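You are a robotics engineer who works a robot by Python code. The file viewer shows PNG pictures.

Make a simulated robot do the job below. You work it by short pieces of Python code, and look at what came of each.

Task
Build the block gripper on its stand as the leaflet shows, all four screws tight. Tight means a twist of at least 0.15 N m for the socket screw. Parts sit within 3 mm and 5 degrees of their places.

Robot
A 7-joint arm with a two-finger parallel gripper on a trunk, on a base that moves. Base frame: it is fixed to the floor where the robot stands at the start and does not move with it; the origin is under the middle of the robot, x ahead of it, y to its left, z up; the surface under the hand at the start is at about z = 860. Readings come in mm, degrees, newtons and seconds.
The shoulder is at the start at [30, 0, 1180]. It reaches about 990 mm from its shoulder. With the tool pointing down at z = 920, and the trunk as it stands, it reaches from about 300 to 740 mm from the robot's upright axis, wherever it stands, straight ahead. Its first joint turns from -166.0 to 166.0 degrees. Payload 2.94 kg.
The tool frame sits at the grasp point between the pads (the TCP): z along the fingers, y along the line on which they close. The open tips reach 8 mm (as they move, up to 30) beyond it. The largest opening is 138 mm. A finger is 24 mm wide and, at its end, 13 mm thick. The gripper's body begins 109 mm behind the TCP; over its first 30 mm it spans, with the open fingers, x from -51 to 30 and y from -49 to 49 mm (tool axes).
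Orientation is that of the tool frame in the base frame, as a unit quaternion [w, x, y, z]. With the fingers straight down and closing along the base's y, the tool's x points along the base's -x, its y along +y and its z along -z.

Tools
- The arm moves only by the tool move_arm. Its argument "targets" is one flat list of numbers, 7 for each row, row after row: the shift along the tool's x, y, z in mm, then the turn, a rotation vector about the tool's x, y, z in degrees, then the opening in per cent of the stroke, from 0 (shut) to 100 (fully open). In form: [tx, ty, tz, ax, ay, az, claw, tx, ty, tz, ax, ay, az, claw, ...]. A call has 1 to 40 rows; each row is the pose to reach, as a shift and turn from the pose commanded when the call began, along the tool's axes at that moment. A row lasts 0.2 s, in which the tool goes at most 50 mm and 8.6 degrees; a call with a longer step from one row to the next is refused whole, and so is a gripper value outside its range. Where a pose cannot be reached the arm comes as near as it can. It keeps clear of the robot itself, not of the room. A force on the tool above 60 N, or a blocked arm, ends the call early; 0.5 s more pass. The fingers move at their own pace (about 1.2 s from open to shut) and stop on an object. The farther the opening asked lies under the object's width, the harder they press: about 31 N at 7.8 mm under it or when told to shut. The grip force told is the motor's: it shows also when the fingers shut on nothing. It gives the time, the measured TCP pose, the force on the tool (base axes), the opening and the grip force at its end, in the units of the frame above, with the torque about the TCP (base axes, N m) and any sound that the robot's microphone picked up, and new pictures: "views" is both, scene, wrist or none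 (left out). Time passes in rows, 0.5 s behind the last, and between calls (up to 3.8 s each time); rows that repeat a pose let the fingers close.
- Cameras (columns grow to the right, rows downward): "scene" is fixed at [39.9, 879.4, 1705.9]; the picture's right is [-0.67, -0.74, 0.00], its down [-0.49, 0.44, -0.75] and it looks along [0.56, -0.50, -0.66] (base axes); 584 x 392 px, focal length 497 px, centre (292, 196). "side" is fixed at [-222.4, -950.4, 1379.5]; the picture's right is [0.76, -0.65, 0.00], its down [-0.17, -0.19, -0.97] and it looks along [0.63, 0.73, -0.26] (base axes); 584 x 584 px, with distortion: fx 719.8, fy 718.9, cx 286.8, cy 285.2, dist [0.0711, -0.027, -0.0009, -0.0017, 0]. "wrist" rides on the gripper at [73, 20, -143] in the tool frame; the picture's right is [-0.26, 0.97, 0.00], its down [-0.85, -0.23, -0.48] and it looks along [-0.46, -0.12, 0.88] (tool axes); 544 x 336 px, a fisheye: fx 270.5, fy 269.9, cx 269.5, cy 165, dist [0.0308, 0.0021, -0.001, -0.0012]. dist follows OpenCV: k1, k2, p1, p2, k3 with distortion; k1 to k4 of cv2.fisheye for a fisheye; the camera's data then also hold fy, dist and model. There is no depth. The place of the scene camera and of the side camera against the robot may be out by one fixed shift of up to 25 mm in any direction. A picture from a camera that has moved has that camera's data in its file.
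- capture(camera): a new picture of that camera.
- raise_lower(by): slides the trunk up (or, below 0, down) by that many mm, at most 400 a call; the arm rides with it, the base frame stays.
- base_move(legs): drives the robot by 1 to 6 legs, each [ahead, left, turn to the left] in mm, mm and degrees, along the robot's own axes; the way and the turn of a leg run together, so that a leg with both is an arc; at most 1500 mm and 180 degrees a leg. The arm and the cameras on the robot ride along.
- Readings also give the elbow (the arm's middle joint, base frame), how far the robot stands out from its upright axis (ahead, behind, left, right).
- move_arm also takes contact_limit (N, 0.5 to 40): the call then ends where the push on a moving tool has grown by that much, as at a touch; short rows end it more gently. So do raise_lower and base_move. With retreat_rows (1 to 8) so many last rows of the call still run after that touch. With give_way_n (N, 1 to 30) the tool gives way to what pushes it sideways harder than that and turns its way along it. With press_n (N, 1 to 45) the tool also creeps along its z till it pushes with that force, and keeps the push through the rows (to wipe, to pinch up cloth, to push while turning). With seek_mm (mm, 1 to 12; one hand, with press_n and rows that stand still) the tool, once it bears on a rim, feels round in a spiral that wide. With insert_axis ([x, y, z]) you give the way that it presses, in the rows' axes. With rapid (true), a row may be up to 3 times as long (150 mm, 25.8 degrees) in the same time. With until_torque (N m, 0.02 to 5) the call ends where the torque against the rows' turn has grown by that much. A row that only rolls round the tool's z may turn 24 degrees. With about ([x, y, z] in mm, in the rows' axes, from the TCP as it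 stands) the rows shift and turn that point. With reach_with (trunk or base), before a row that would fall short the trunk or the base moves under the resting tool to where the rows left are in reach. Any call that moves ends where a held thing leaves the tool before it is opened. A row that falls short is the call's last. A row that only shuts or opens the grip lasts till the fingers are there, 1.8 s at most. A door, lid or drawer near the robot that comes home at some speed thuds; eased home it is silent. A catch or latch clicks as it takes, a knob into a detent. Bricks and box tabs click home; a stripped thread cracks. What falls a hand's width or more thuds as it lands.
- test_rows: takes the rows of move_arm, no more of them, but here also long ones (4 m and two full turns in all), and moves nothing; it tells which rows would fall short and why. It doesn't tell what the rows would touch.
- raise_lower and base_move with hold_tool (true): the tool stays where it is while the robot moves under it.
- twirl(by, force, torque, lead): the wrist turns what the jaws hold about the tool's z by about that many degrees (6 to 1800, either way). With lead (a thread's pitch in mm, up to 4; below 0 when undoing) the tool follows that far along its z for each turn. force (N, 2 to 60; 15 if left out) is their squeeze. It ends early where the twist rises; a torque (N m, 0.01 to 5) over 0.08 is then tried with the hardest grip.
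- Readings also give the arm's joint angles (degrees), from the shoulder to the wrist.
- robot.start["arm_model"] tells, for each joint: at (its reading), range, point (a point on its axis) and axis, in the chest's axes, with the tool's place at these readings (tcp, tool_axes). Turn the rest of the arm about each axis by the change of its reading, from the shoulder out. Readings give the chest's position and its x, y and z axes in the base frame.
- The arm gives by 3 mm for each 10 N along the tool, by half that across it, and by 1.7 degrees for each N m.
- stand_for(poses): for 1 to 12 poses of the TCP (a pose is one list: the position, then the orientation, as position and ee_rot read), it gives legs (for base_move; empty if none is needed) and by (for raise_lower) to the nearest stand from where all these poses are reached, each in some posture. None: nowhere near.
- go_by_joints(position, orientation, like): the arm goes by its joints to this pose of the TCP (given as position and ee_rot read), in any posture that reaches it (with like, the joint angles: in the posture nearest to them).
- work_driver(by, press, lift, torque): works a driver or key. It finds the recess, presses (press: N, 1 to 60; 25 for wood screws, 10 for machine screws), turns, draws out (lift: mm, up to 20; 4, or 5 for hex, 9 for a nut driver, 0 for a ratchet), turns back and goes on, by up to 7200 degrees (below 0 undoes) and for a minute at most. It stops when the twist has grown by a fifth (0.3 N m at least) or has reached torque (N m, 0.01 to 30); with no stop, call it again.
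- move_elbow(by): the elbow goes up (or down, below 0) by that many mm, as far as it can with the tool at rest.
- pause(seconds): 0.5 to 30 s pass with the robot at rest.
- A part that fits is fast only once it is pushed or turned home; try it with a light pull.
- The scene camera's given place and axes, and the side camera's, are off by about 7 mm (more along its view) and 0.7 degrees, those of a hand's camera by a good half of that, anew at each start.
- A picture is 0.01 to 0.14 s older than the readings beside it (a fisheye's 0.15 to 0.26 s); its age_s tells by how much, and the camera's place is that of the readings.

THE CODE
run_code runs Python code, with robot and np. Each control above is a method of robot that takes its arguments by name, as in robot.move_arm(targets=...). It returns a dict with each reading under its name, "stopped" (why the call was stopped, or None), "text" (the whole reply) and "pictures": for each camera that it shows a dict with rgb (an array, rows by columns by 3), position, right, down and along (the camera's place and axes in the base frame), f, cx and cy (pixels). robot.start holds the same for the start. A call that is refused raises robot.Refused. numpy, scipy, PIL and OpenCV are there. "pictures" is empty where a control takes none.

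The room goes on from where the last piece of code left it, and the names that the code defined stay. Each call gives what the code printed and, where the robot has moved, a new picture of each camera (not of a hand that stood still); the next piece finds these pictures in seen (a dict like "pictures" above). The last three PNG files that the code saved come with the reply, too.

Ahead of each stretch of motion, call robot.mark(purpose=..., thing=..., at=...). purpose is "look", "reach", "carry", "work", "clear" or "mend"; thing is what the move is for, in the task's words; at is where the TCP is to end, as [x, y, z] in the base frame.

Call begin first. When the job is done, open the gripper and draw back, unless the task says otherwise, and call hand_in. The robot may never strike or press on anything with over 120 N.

Request:
begin()

```text
The code runs in /workdir/runs/start0.
clock: 0.0
position: [461.4, -103.6, 1150.3]
ee_rot: [0.0, 0.0, 1.0, -0.001]
force: [0.1, -0.6, -0.2]
torque: [-0.01, 0.02, 0.0]
finger_gap: 138.2
grip_force: 0.1
joint angles: [-5.5, 12.5, -22.2, 100.8, 5.1, 67.7, -18.2]
elbow: [138.4, -3.5, 1523.0]
trunk travel left (down, up): [-400.0, 54.0]
robot x, y, heading: [1.8, -2.1, 0.2]
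stands out: [511.0, 283.0, 283.0, 283.0]
chest position: [0.7, 0.8, 1179.5]
chest axes: [[1.0, 0.0, 0.0], [0.0, 1.0, 0.0], [0.0, 0.0, 1.0]]
at 0 s; pictures: scene, wrist, side
```

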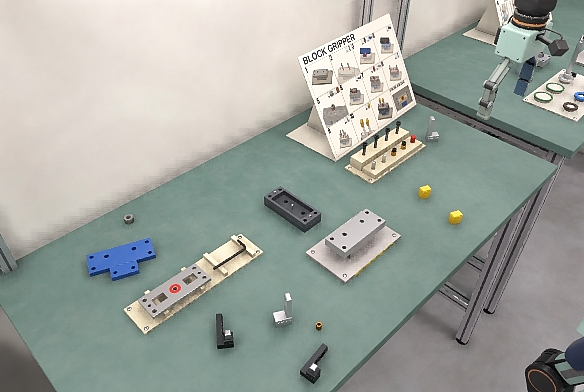

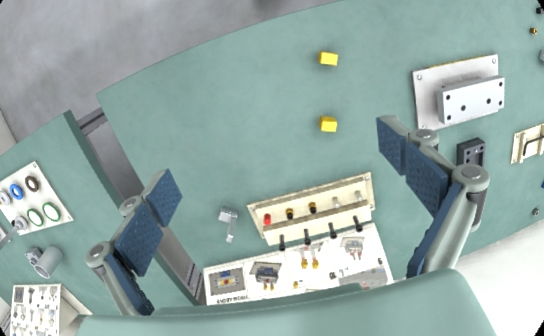

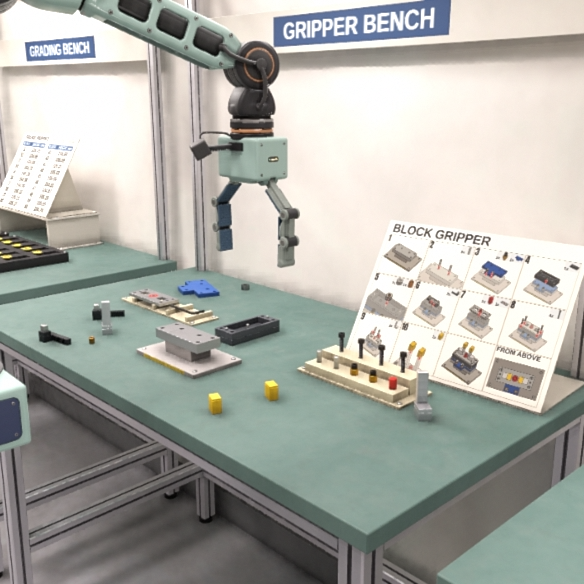

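```python
import cv2, json
from PIL import Image
print(robot.start.keys())
print(robot.start['text'] if 'text' in robot.start else '')
for k,v in robot.start['pictures'].items():
    print(k,{a:(b if a!='rgb' else b.shape) for a,b in v.items()})
print(robot.start['arm_model'])
def crop(pic,x0,y0,x1,y1,s,name):
    im = pic['rgb'] if isinstance(pic,dict) else pic
    c=im[y0:y1,x0:x1]
    c=cv2.resize(c,None,fx=s,fy=s,interpolation=cv2.INTER_CUBIC)
    Image.fromarray(c).save(name)
P0=robot.start['pictures']
crop(P0['side'],340,210,584,430,5,'a.png')
crop(P0['scene'],280,0,450,190,6,'b.png')
crop(P0['wrist'],180,160,420,320,5,'c.png')
```

```text
dict_keys(['stopped', 'text', 'clock', 'position', 'ee_rot', 'force', 'torque', 'finger_gap', 'grip_force', 'joint angles', 'elbow', 'trunk travel left (down, up)', 'robot x, y, heading', 'stands out', 'chest position', 'chest axes', 'pictures', 'arm_model'])
clock: 0.0
position: [461.4, -103.6, 1150.3]
ee_rot: [0.0, 0.0, 1.0, -0.001]
force: [0.1, -0.6, -0.2]
torque: [-0.01, 0.02, 0.0]
finger_gap: 138.2
grip_force: 0.1
joint angles: [-5.5, 12.5, -22.2, 100.8, 5.1, 67.7, -18.2]
elbow: [138.4, -3.5, 1523.0]
trunk travel left (down, up): [-400.0, 54.0]
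robot x, y, heading: [1.8, -2.1, 0.2]
stands out: [511.0, 283.0, 283.0, 283.0]
chest position: [0.7, 0.8, 1179.5]
chest axes: [[1.0, 0.0, 0.0], [0.0, 1.0, 0.0], [0.0, 0.0, 1.0]]
scene {'position': array([  39.9,  879.4, 1705.9]), 'right': array([-0.6679, -0.7442,  0.    ]), 'down': array([-0.49  ,  0.4398, -0.7527]), 'along': array([ 0.5602, -0.5027, -0.6584]), 'f': 497.1, 'cx': 292.0, 'cy': 196.0, 'age_s': 0.096, 'rgb': (392, 584, 3)}
wrist {'position': array([ 388.1,  -84.1, 1295.2]), 'right': array([2.610e-01, 9.654e-01, 5.000e-04]), 'down': array([ 0.8489, -0.2297,  0.476 ]), 'along': array([ 0.4596, -0.1238, -0.8795]), 'f': 270.5, 'cx': 269.5, 'cy': 165.0, 'fy': 269.9, 'dist': array([ 0.0308,  0.0021, -0.001 , -0.0012]), 'model': 'fisheye', 'age_s': 0.197, 'rgb': (336, 544, 3)}
side {'position': array([-222.4, -950.4, 1379.5]), 'right': array([ 0.7591, -0.6509,  0.    ]), 'down': array([-0.1671, -0.1949, -0.9665]), 'along': array([ 0.6291,  0.7337, -0.2567]), 'f': 719.8, 'cx': 286.8, 'cy': 285.2, 'fy': 718.9, 'dist': array([ 0.0711, -0.027 , -0.0009, -0.0017,  0.    ]), 'model': 'radial', 'age_s': 0.083, 'rgb': (584, 584, 3)}
{'at': [-5.48, 12.46, -22.19, 100.83, 5.06, 67.67, -18.17], 'range': [[-164.0, 164.0], [-84.0, 118.0], [-147.0, 147.0], [2.0, 147.0], [-164.0, 164.0], [-115.0, 115.0], [-172.0, 172.0]], 'point': [[30.0, 0.0, -140.0], [30.0, 0.0, 0.0], [53.2, 2.2, 105.5], [139.4, -2.5, 344.7], [251.1, -36.0, 333.7], [460.3, -104.6, 243.3], [460.3, -104.6, 173.3]], 'axis': [[0.0, 0.0, -1.0], [-0.0955, 0.9954, 0.0], [0.2149, 0.0206, 0.9764], [0.2787, 0.9569, -0.0815], [0.879, -0.2884, -0.3798], [0.3117, 0.9502, 0.0001], [0.0002, 0.0, -1.0]], 'slides': [False, False, False, False, False, False, False], 'tcp': [460.3, -104.6, -28.7], 'tool_axes': [[-1.0, -0.0001, -0.0002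], [-0.0001, 1.0, 0.0], [0.0002, 0.0, -1.0]]}
at 0 s; pictures: a.png, b.png, c.png
```

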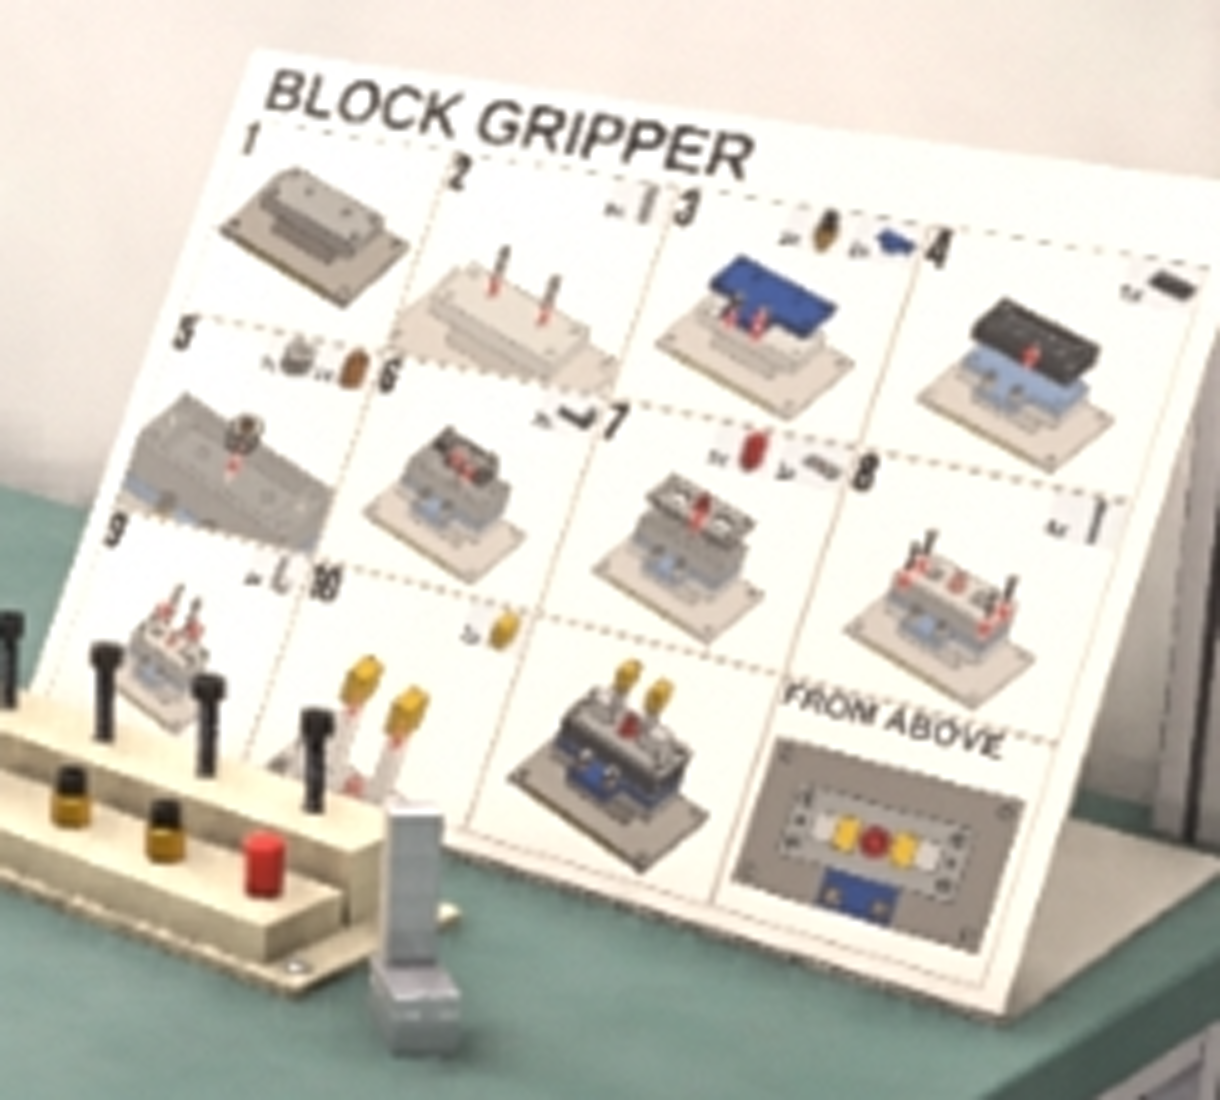

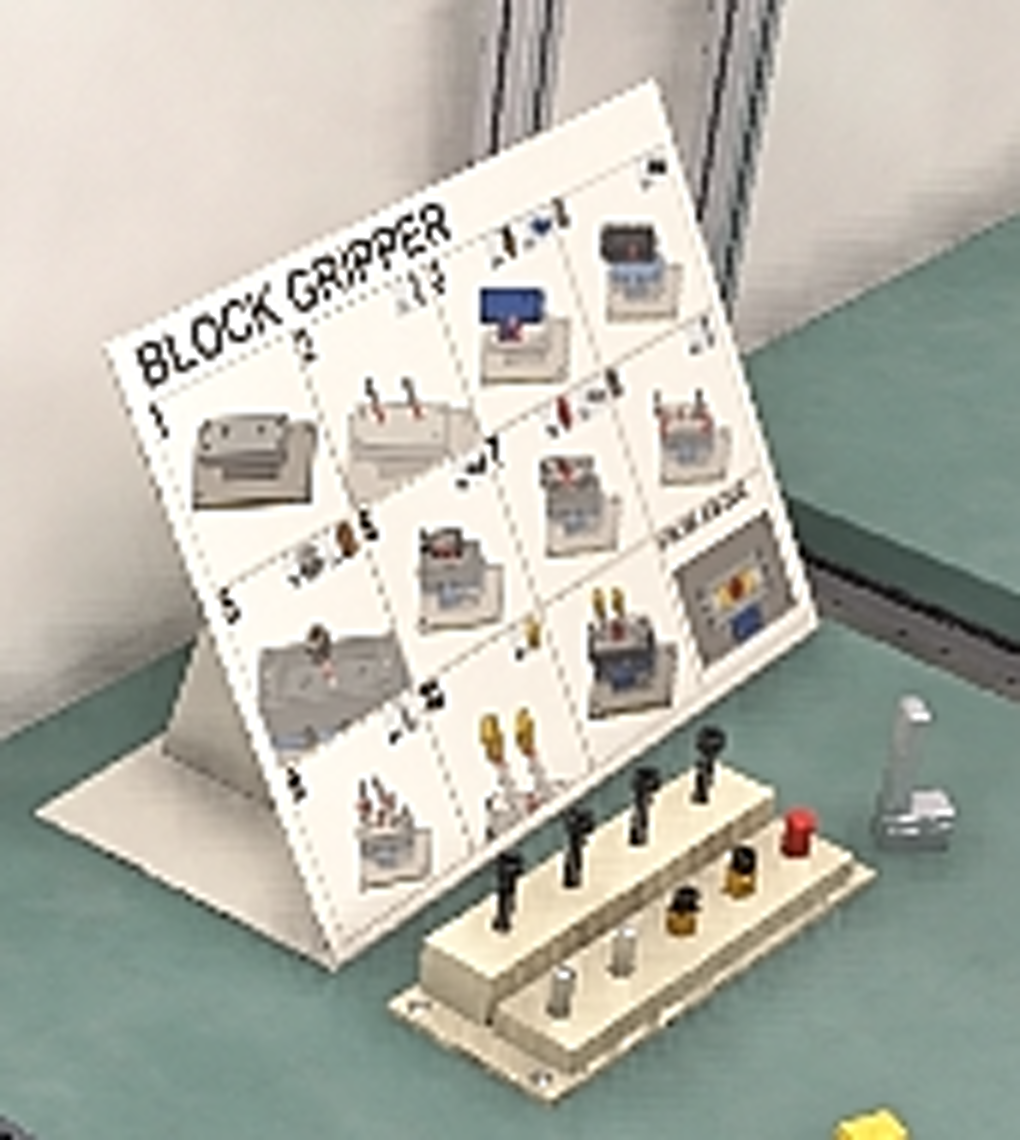

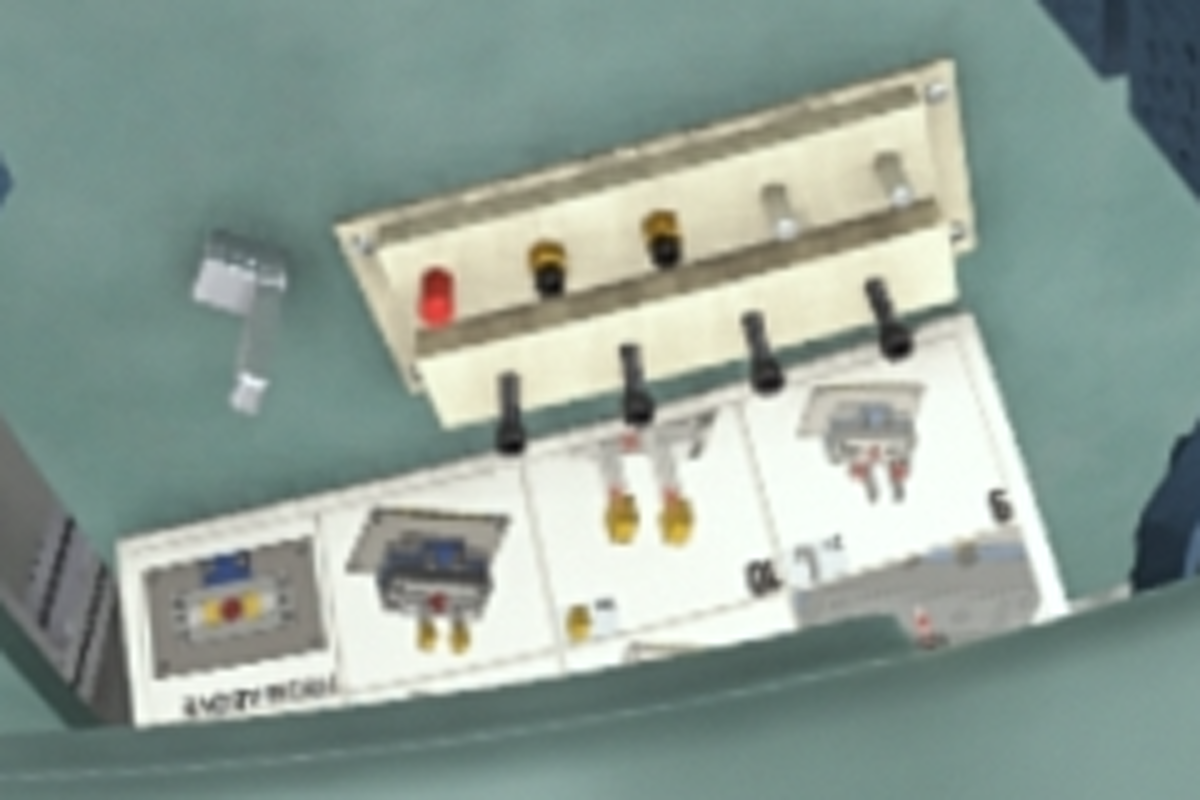

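```python
crop(P0['scene'],70,190,290,350,6,'a.png')
crop(P0['scene'],190,170,480,392,5,'b.png')
crop(P0['side'],20,265,300,425,5,'c.png')
```

```text
at 0 s; pictures: a.png, b.png, c.png
```

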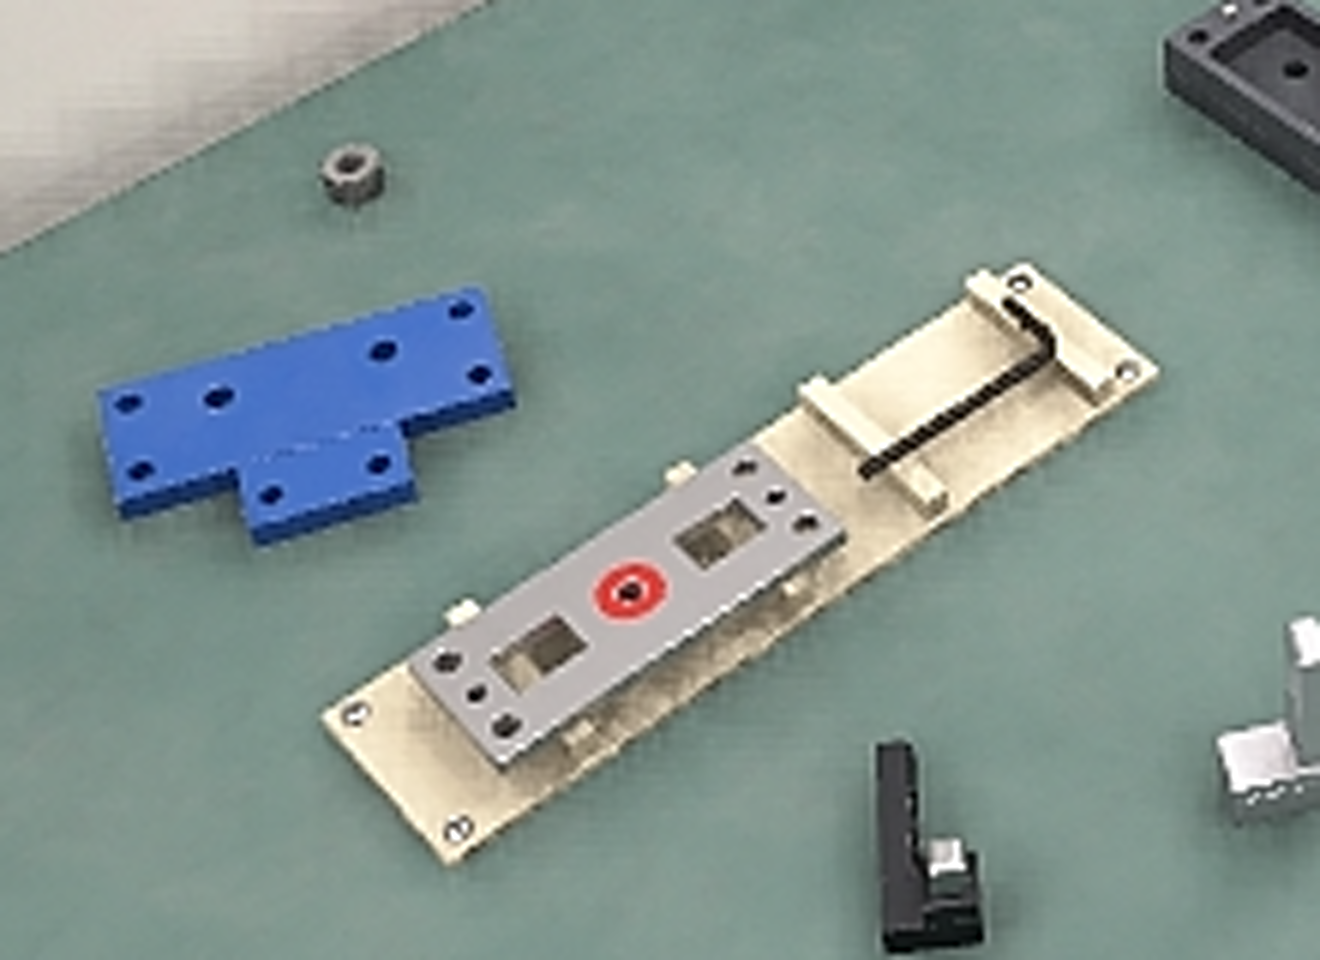

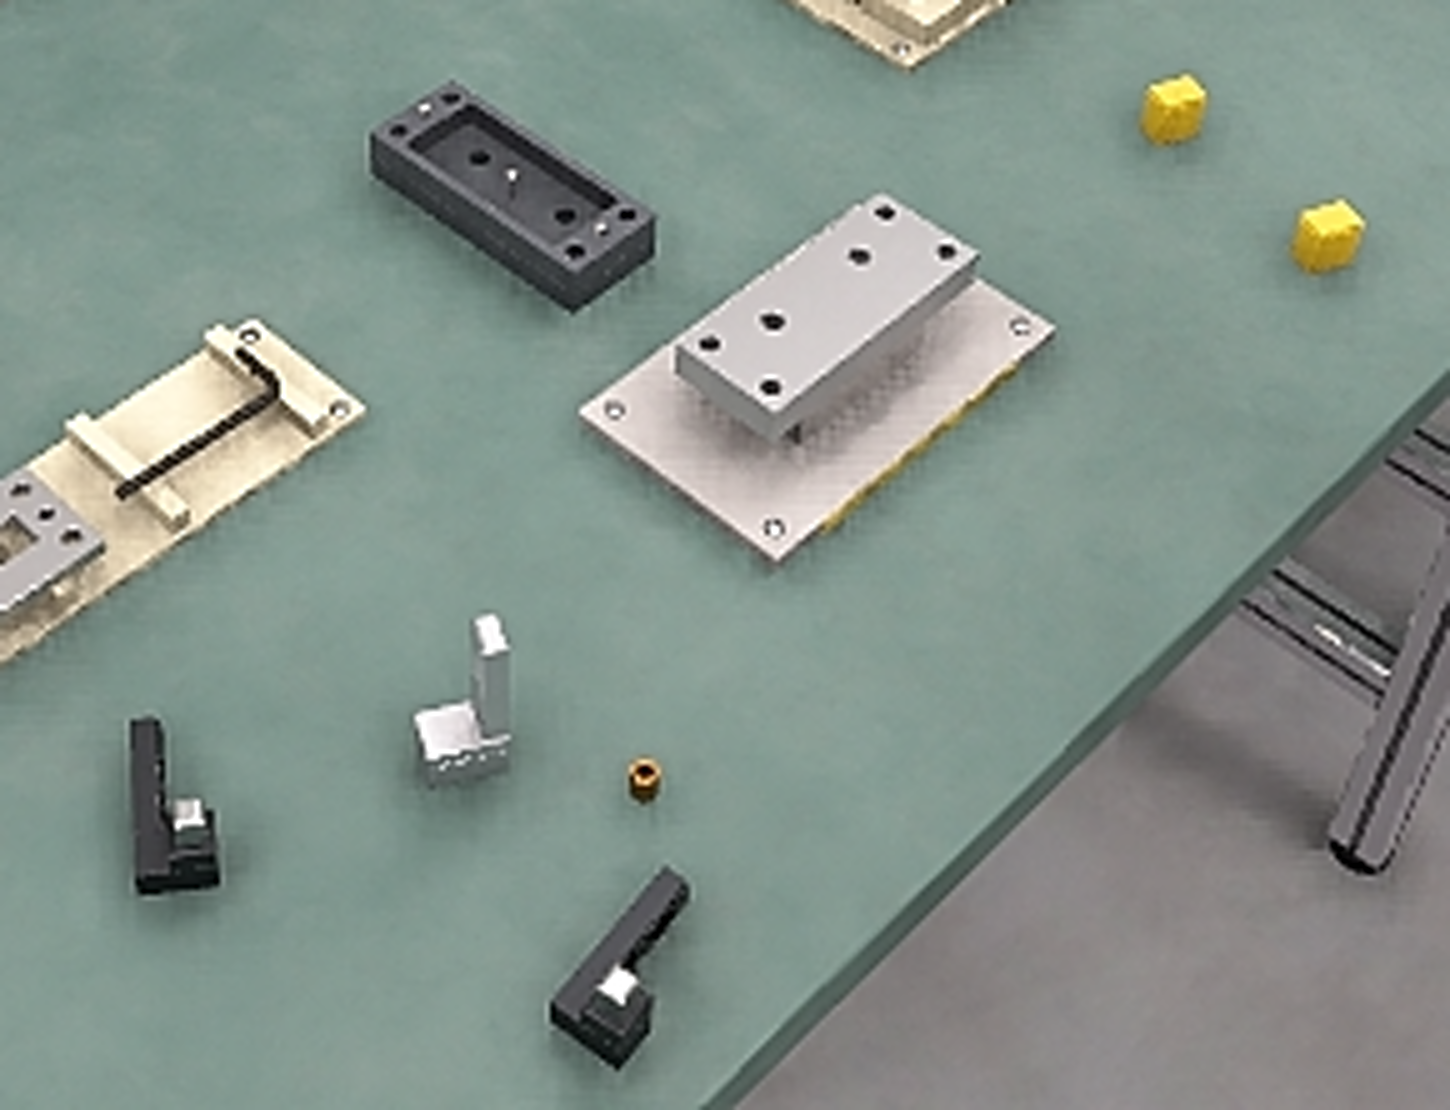

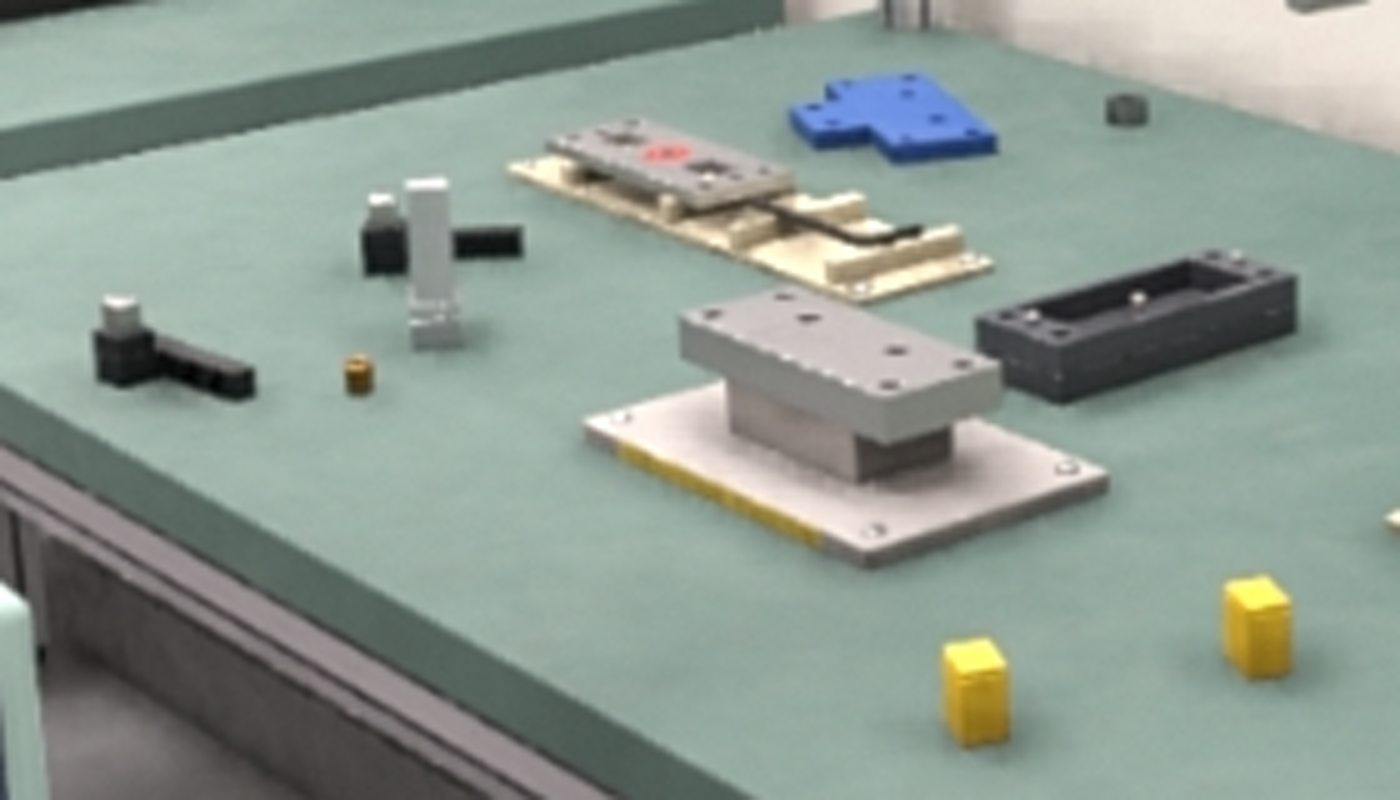

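```python
import time
from scipy.spatial.transform import Rotation as Rot
from scipy.optimize import least_squares
np.set_printoptions(precision=2,suppress=True,linewidth=160)
def camR(p):
    R=np.array([p['right'],p['down'],p['along']],float)
    u,s,vt=np.linalg.svd(R); return u@vt
def proj(p,X):
    X=np.atleast_2d(np.array(X,float)); Xc=(X-p['position'])@camR(p).T
    fx=p['f']; fy=p.get('fy',fx); m=p.get('model')
    if m=='fisheye':
        r=np.hypot(Xc[:,0],Xc[:,1]); th=np.arctan2(r,Xc[:,2]); k=p['dist']
        td=th*(1+k[0]*th**2+k[1]*th**4+k[2]*th**6+k[3]*th**8); s=td/np.maximum(r,1e-9)
        x=Xc[:,0]*s; y=Xc[:,1]*s
    else:
        x=Xc[:,0]/Xc[:,2]; y=Xc[:,1]/Xc[:,2]
        if m=='radial':
            k1,k2,p1,p2,k3=p['dist']; r2=x*x+y*y; g=1+k1*r2+k2*r2**2+k3*r2**3
            x,y=x*g+2*p1*x*y+p2*(r2+2*x*x), y*g+p1*(r2+2*y*y)+2*p2*x*y
    return np.stack([fx*x+p['cx'],fy*y+p['cy']],1)
def ray(p,uv):
    uv=np.atleast_2d(np.array(uv,float)); fx=p['f']; fy=p.get('fy',fx); m=p.get('model')
    x=(uv[:,0]-p['cx'])/fx; y=(uv[:,1]-p['cy'])/fy
    if m=='fisheye':
        td=np.hypot(x,y); th=td.copy(); k=p['dist']
        for _ in range(15): th=td/(1+k[0]*th**2+k[1]*th**4+k[2]*th**6+k[3]*th**8)
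        s=np.sin(th)/np.maximum(td,1e-9); d=np.stack([x*s,y*s,np.cos(th)],1)
    else:
        if m=='radial':
            k1,k2,p1,p2,k3=p['dist']; x0,y0=x.copy(),y.copy()
            for _ in range(15):
                r2=x*x+y*y; g=1+k1*r2+k2*r2**2+k3*r2**3
                x,y=(x0-2*p1*x*y-p2*(r2+2*x*x))/g,(y0-p1*(r2+2*y*y)-2*p2*x*y)/g
        d=np.stack([x,y,np.ones_like(x)],1); d/=np.linalg.norm(d,axis=1)[:,None]
    return d@camR(p)
def onz(p,uv,z):
    d=ray(p,uv); t=(z-p['position'][2])/d[:,2]; return np.squeeze(p['position']+d*t[:,None])
def tri(obs):
    A=np.zeros((3,3)); b=np.zeros(3)
    for p,uv in obs:
        d=ray(p,uv)[0]; M=np.eye(3)-np.outer(d,d); A+=M; b+=M@p['position']
    X=np.linalg.solve(A,b); return X,[float(np.linalg.norm(proj(p,X)[0]-uv)) for p,uv in obs]
caps={k:[robot.capture(camera=k) for i in range(3)] for k in ['scene','side','wrist']}
print(caps['side'][0].keys())
for k in caps:
    a=[c['pictures'][k]['rgb'].astype(float) for c in caps[k]]
    print(k,np.abs(a[0]-a[1]).mean(),np.abs(a[0]-P0[k]['rgb']).mean(), caps[k][-1].get('clock'), caps[k][-1]['text'][:300])
```

```text
dict_keys(['stopped', 'text', 'taken', 'pictures'])
scene 0.7945773343584009 0.7976336082378157 None taken
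side 0.8132564740101332 1.1131827813223243 None taken
wrist 4.522046058006536 11.715744631185808 None taken
at 0 s; pictures: none, as the robot has not moved
```

```python
def avgcap(k,n=8):
    cs=[robot.capture(camera=k)['pictures'][k] for i in range(n)]
    p=dict(cs[-1]); f=np.mean([c['rgb'].astype(np.float32) for c in cs],0)
    p['rgbf']=f; p['rgb']=np.clip(f+0.5,0,255).astype(np.uint8); return p
t=time.time()
A0={k:avgcap(k,12) for k in ['scene','side','wrist']}
print(time.time()-t)
for k in A0: print(k,A0[k]['position'],A0[k]['right'],A0[k]['along'])
def gridcrop(pic,x0,y0,x1,y1,s,name,step=10,pts=None,lines=None,gamma=1.0,grid=True):
    im = pic['rgb'] if isinstance(pic,dict) else pic
    x0=max(0,int(x0));y0=max(0,int(y0));x1=min(im.shape[1],int(x1));y1=min(im.shape[0],int(y1))
    c=im[y0:y1,x0:x1]
    if gamma!=1: c=(255*(c/255.)**gamma).astype(np.uint8)
    c=cv2.resize(c,None,fx=s,fy=s,interpolation=cv2.INTER_CUBIC).copy()
    T=lambda u,v:(int(round((u-x0+0.5)*s-0.5)),int(round((v-y0+0.5)*s-0.5)))
    if grid:
      for u in range((x0//step+1)*step,x1,step):
        X=T(u,0)[0]; cv2.line(c,(X,0),(X,8),(255,0,255),1); cv2.putText(c,str(u),(X-12,20),0,0.38,(255,0,255),1)
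        for v in range((y0//step+1)*step,y1,step): cv2.circle(c,T(u,v),1,(255,0,255),-1)
      for v in range((y0//step+1)*step,y1,step):
        Y=T(0,v)[1]; cv2.line(c,(0,Y),(8,Y),(255,0,255),1); cv2.putText(c,str(v),(10,Y+4),0,0.38,(255,0,255),1)
    if pts is not None:
        for u,v in pts: cv2.drawMarker(c,T(u,v),(0,255,255),cv2.MARKER_CROSS,9,1)
    if lines is not None:
        for L in lines:
            q=np.array([T(u,v) for u,v in L],np.int32); cv2.polylines(c,[q],False,(255,60,0),1,cv2.LINE_AA)
    if name: Image.fromarray(c).save(name)
    return c
def rectq(im,q,W,H,name):
    M=cv2.getPerspectiveTransform(np.float32([[0,0],[W,0],[W,H],[0,H]]),np.float32(q))
    o=cv2.warpPerspective(im,M,(W,H),flags=cv2.INTER_LANCZOS4|cv2.WARP_INVERSE_MAP)
    Image.fromarray(o).save(name); return o
rectq(A0['side']['rgb'],[[390.5,219.5],[600,247.5],[540.5,412],[338,357]],1600,1200,'a.png')
rectq(A0['scene']['rgb'],[[297,57],[388.5,13],[416,104],[335,161]],1600,1200,'b.png')
gridcrop(A0['wrist'],0,0,544,336,3,'c.png',step=20)
```

```text
23.726218223571777
scene [  39.9  879.4 1705.9] [-0.67 -0.74  0.  ] [ 0.56 -0.5  -0.66]
side [-222.4 -950.4 1379.5] [ 0.76 -0.65  0.  ] [ 0.63  0.73 -0.26]
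wrist [ 388.1  -84.1 1295.2] [0.26 0.97 0.  ] [ 0.46 -0.12 -0.88]
at 0 s; pictures: a.png, b.png, c.png
```

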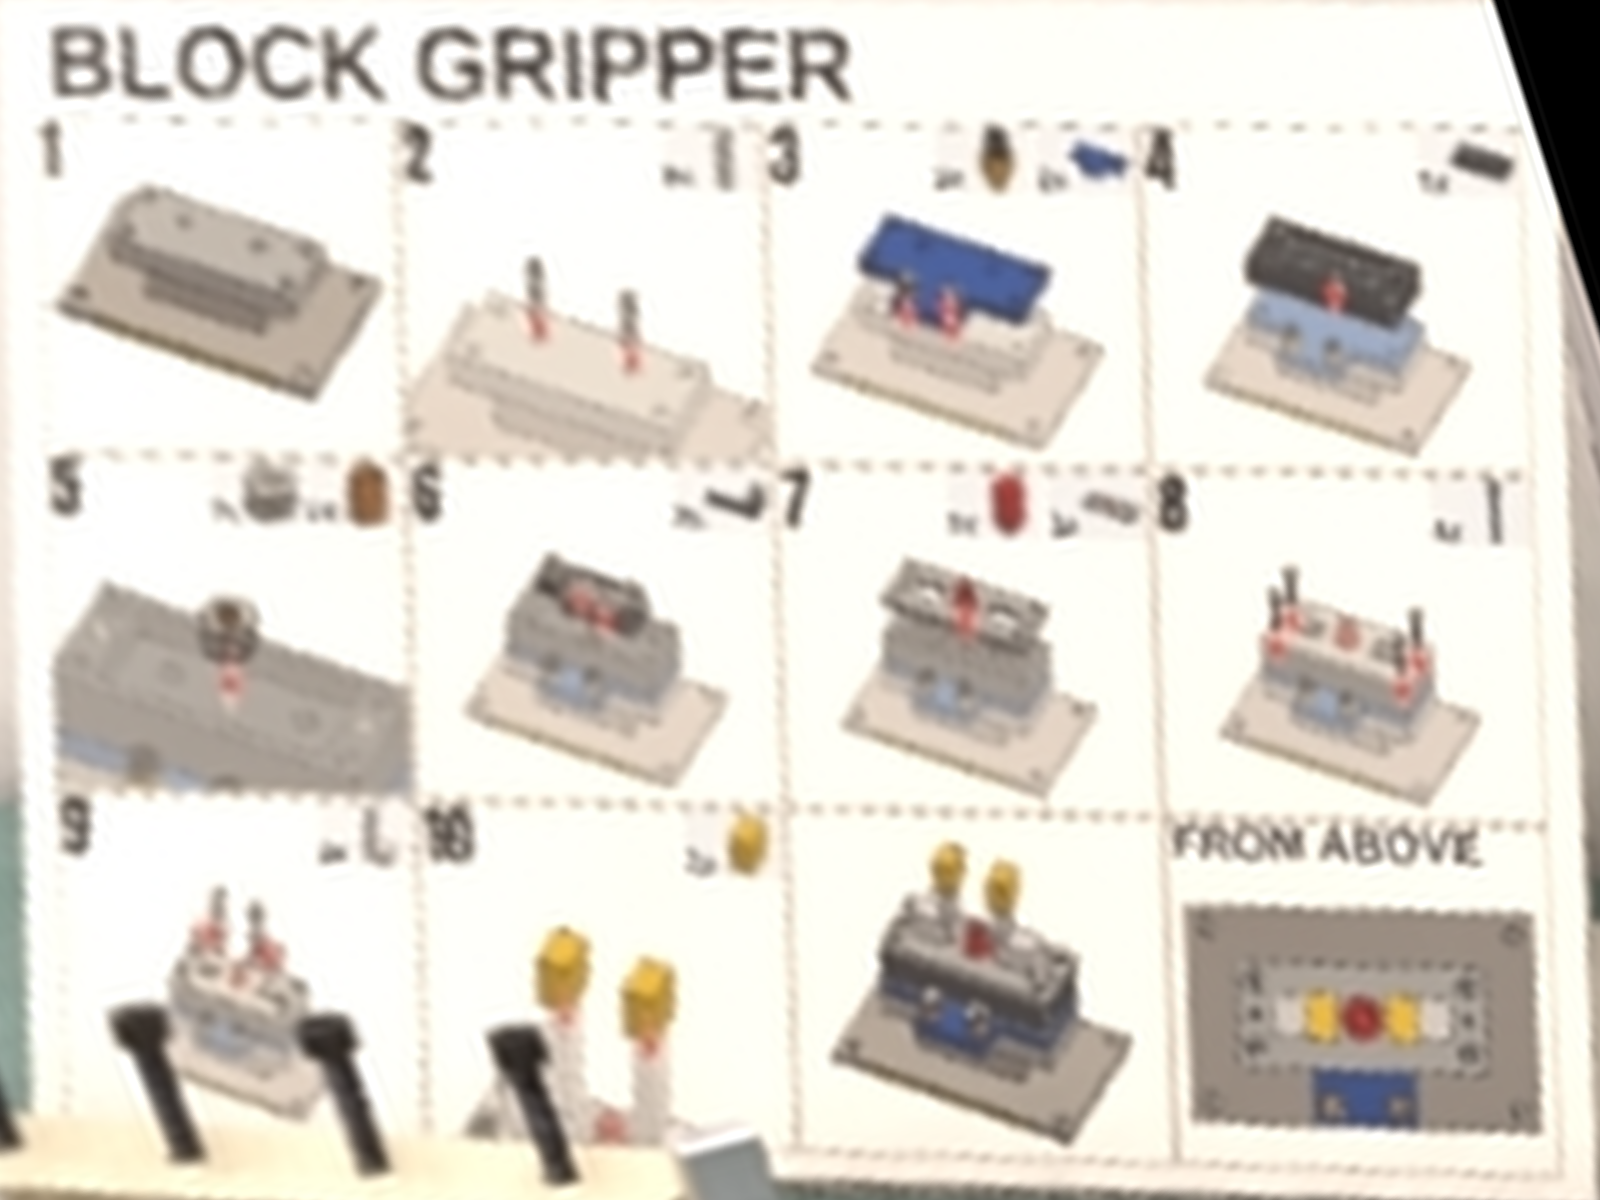

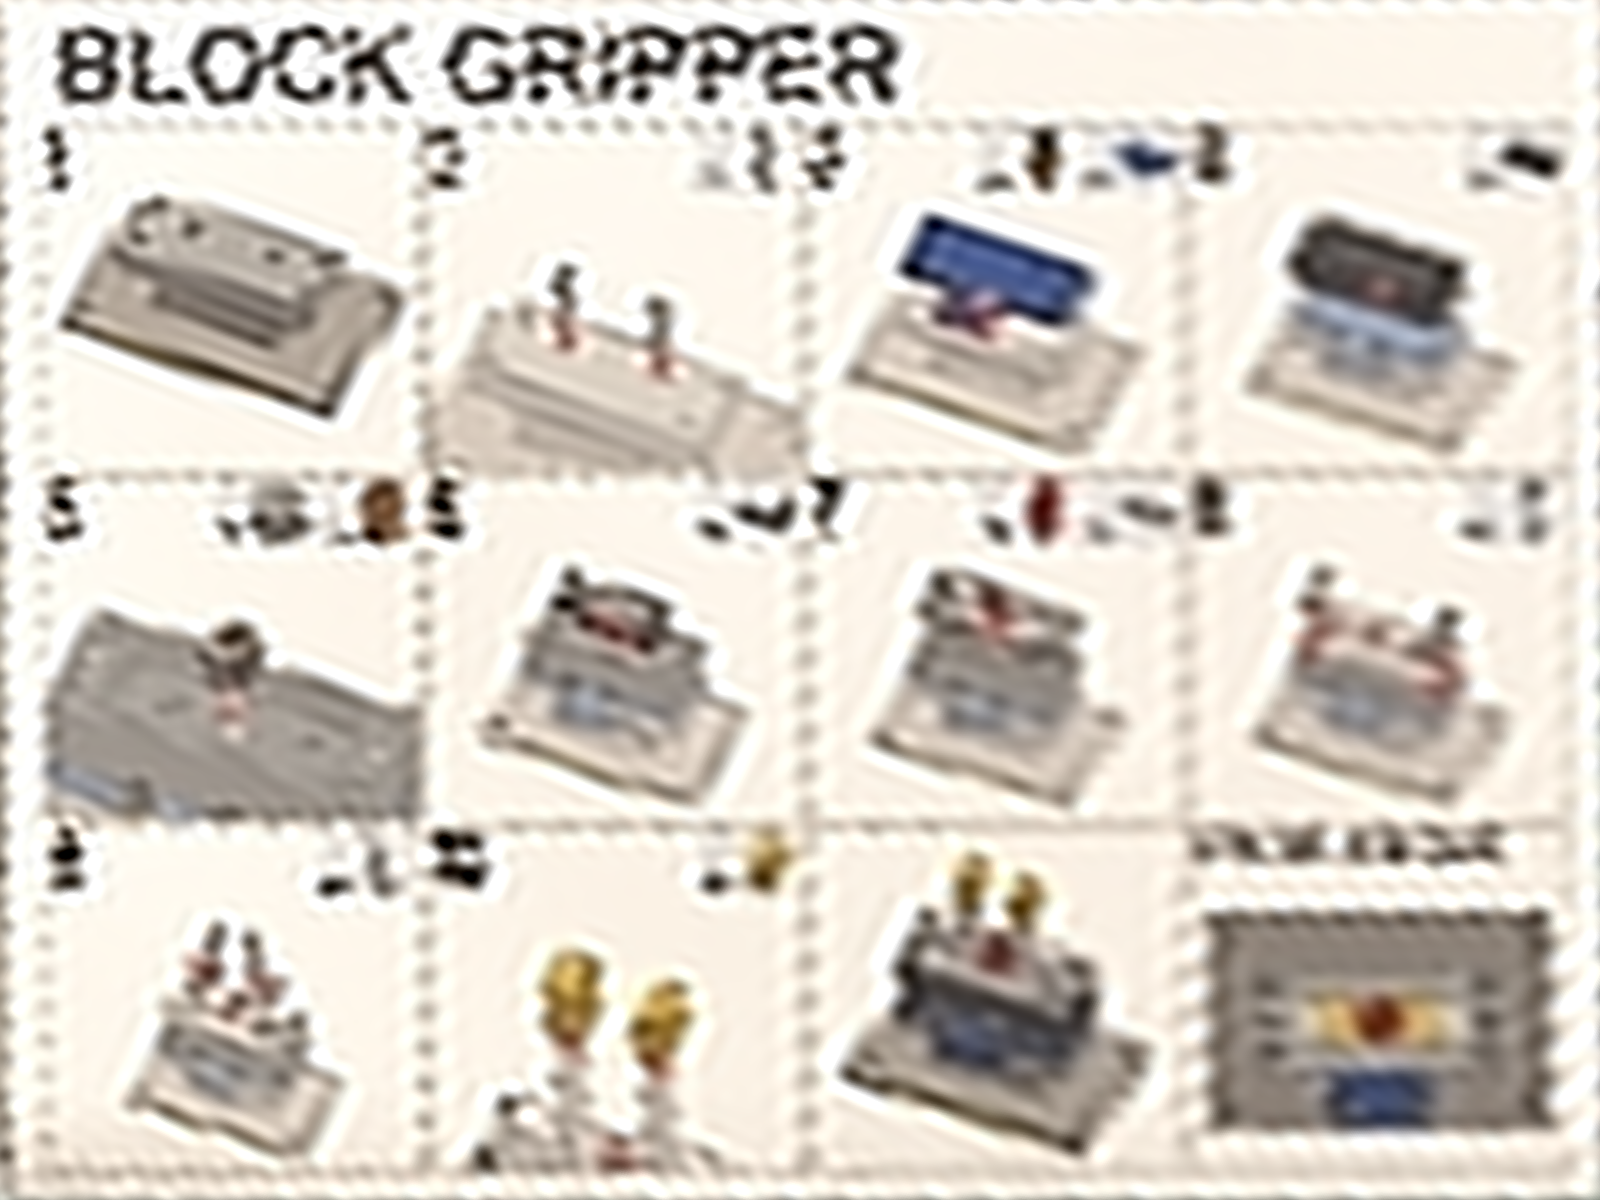

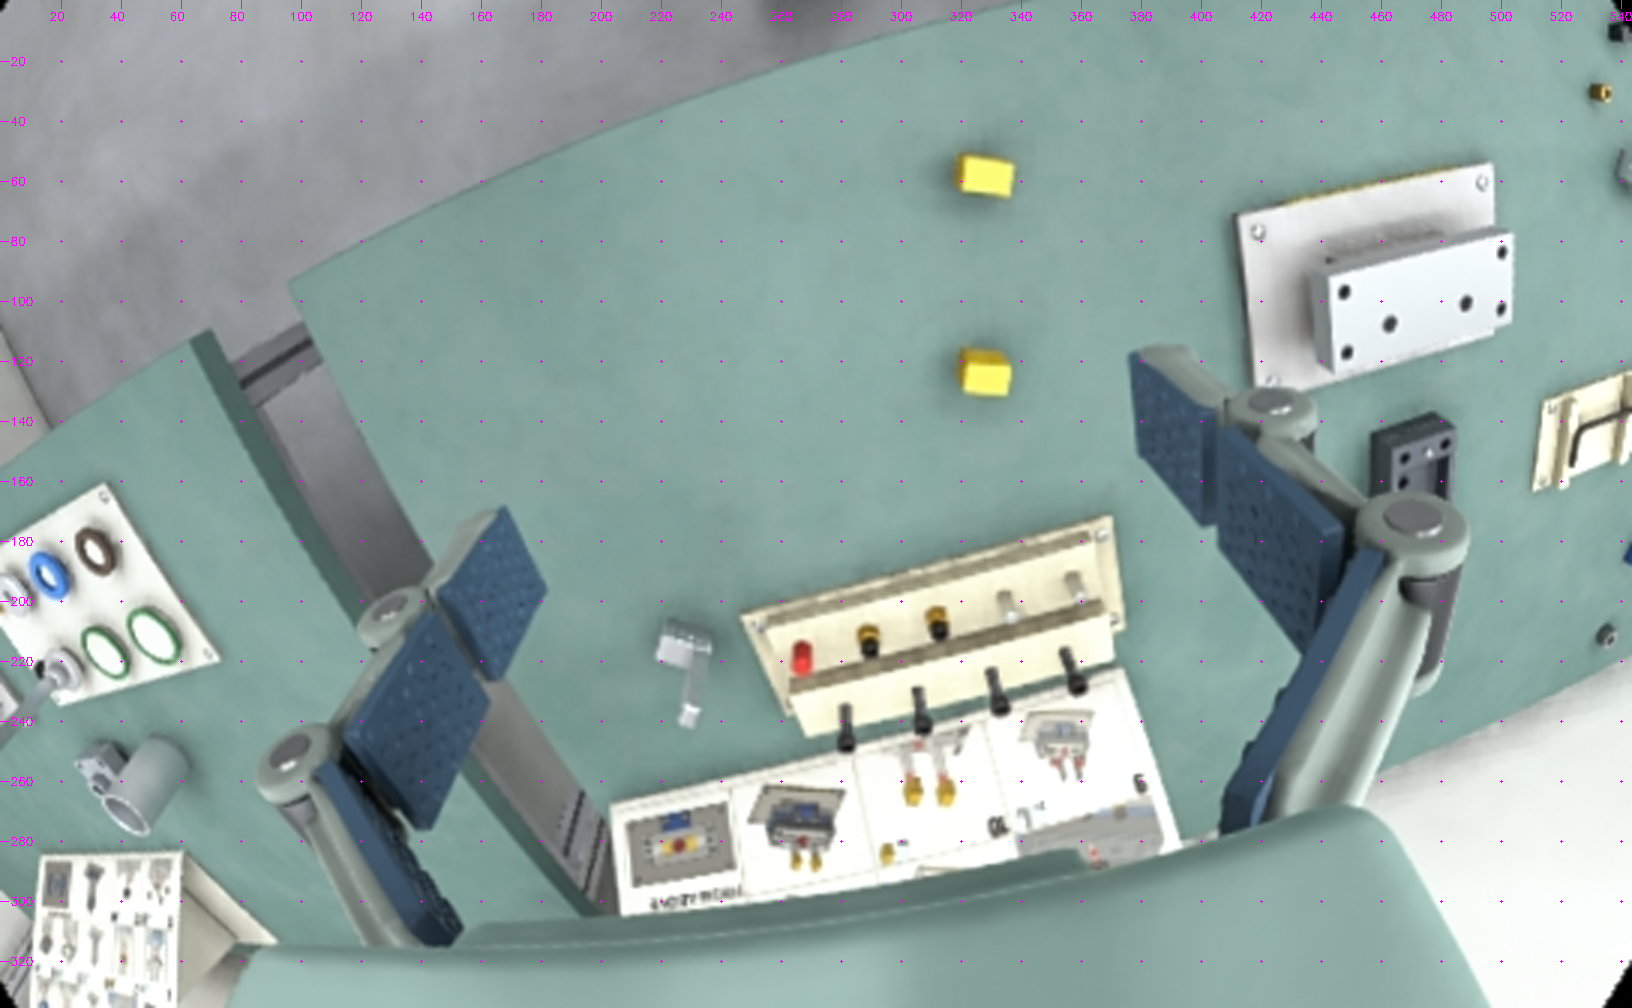

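```python
gridcrop(A0['scene'],250,175,410,290,9,'a.png',step=5)
gridcrop(A0['side'],125,305,290,385,9,'b.png',step=5)
gridcrop(A0['wrist'],400,10,544,180,8,'c.png',step=5)
```

```text
at 0 s; pictures: a.png, b.png, c.png
```

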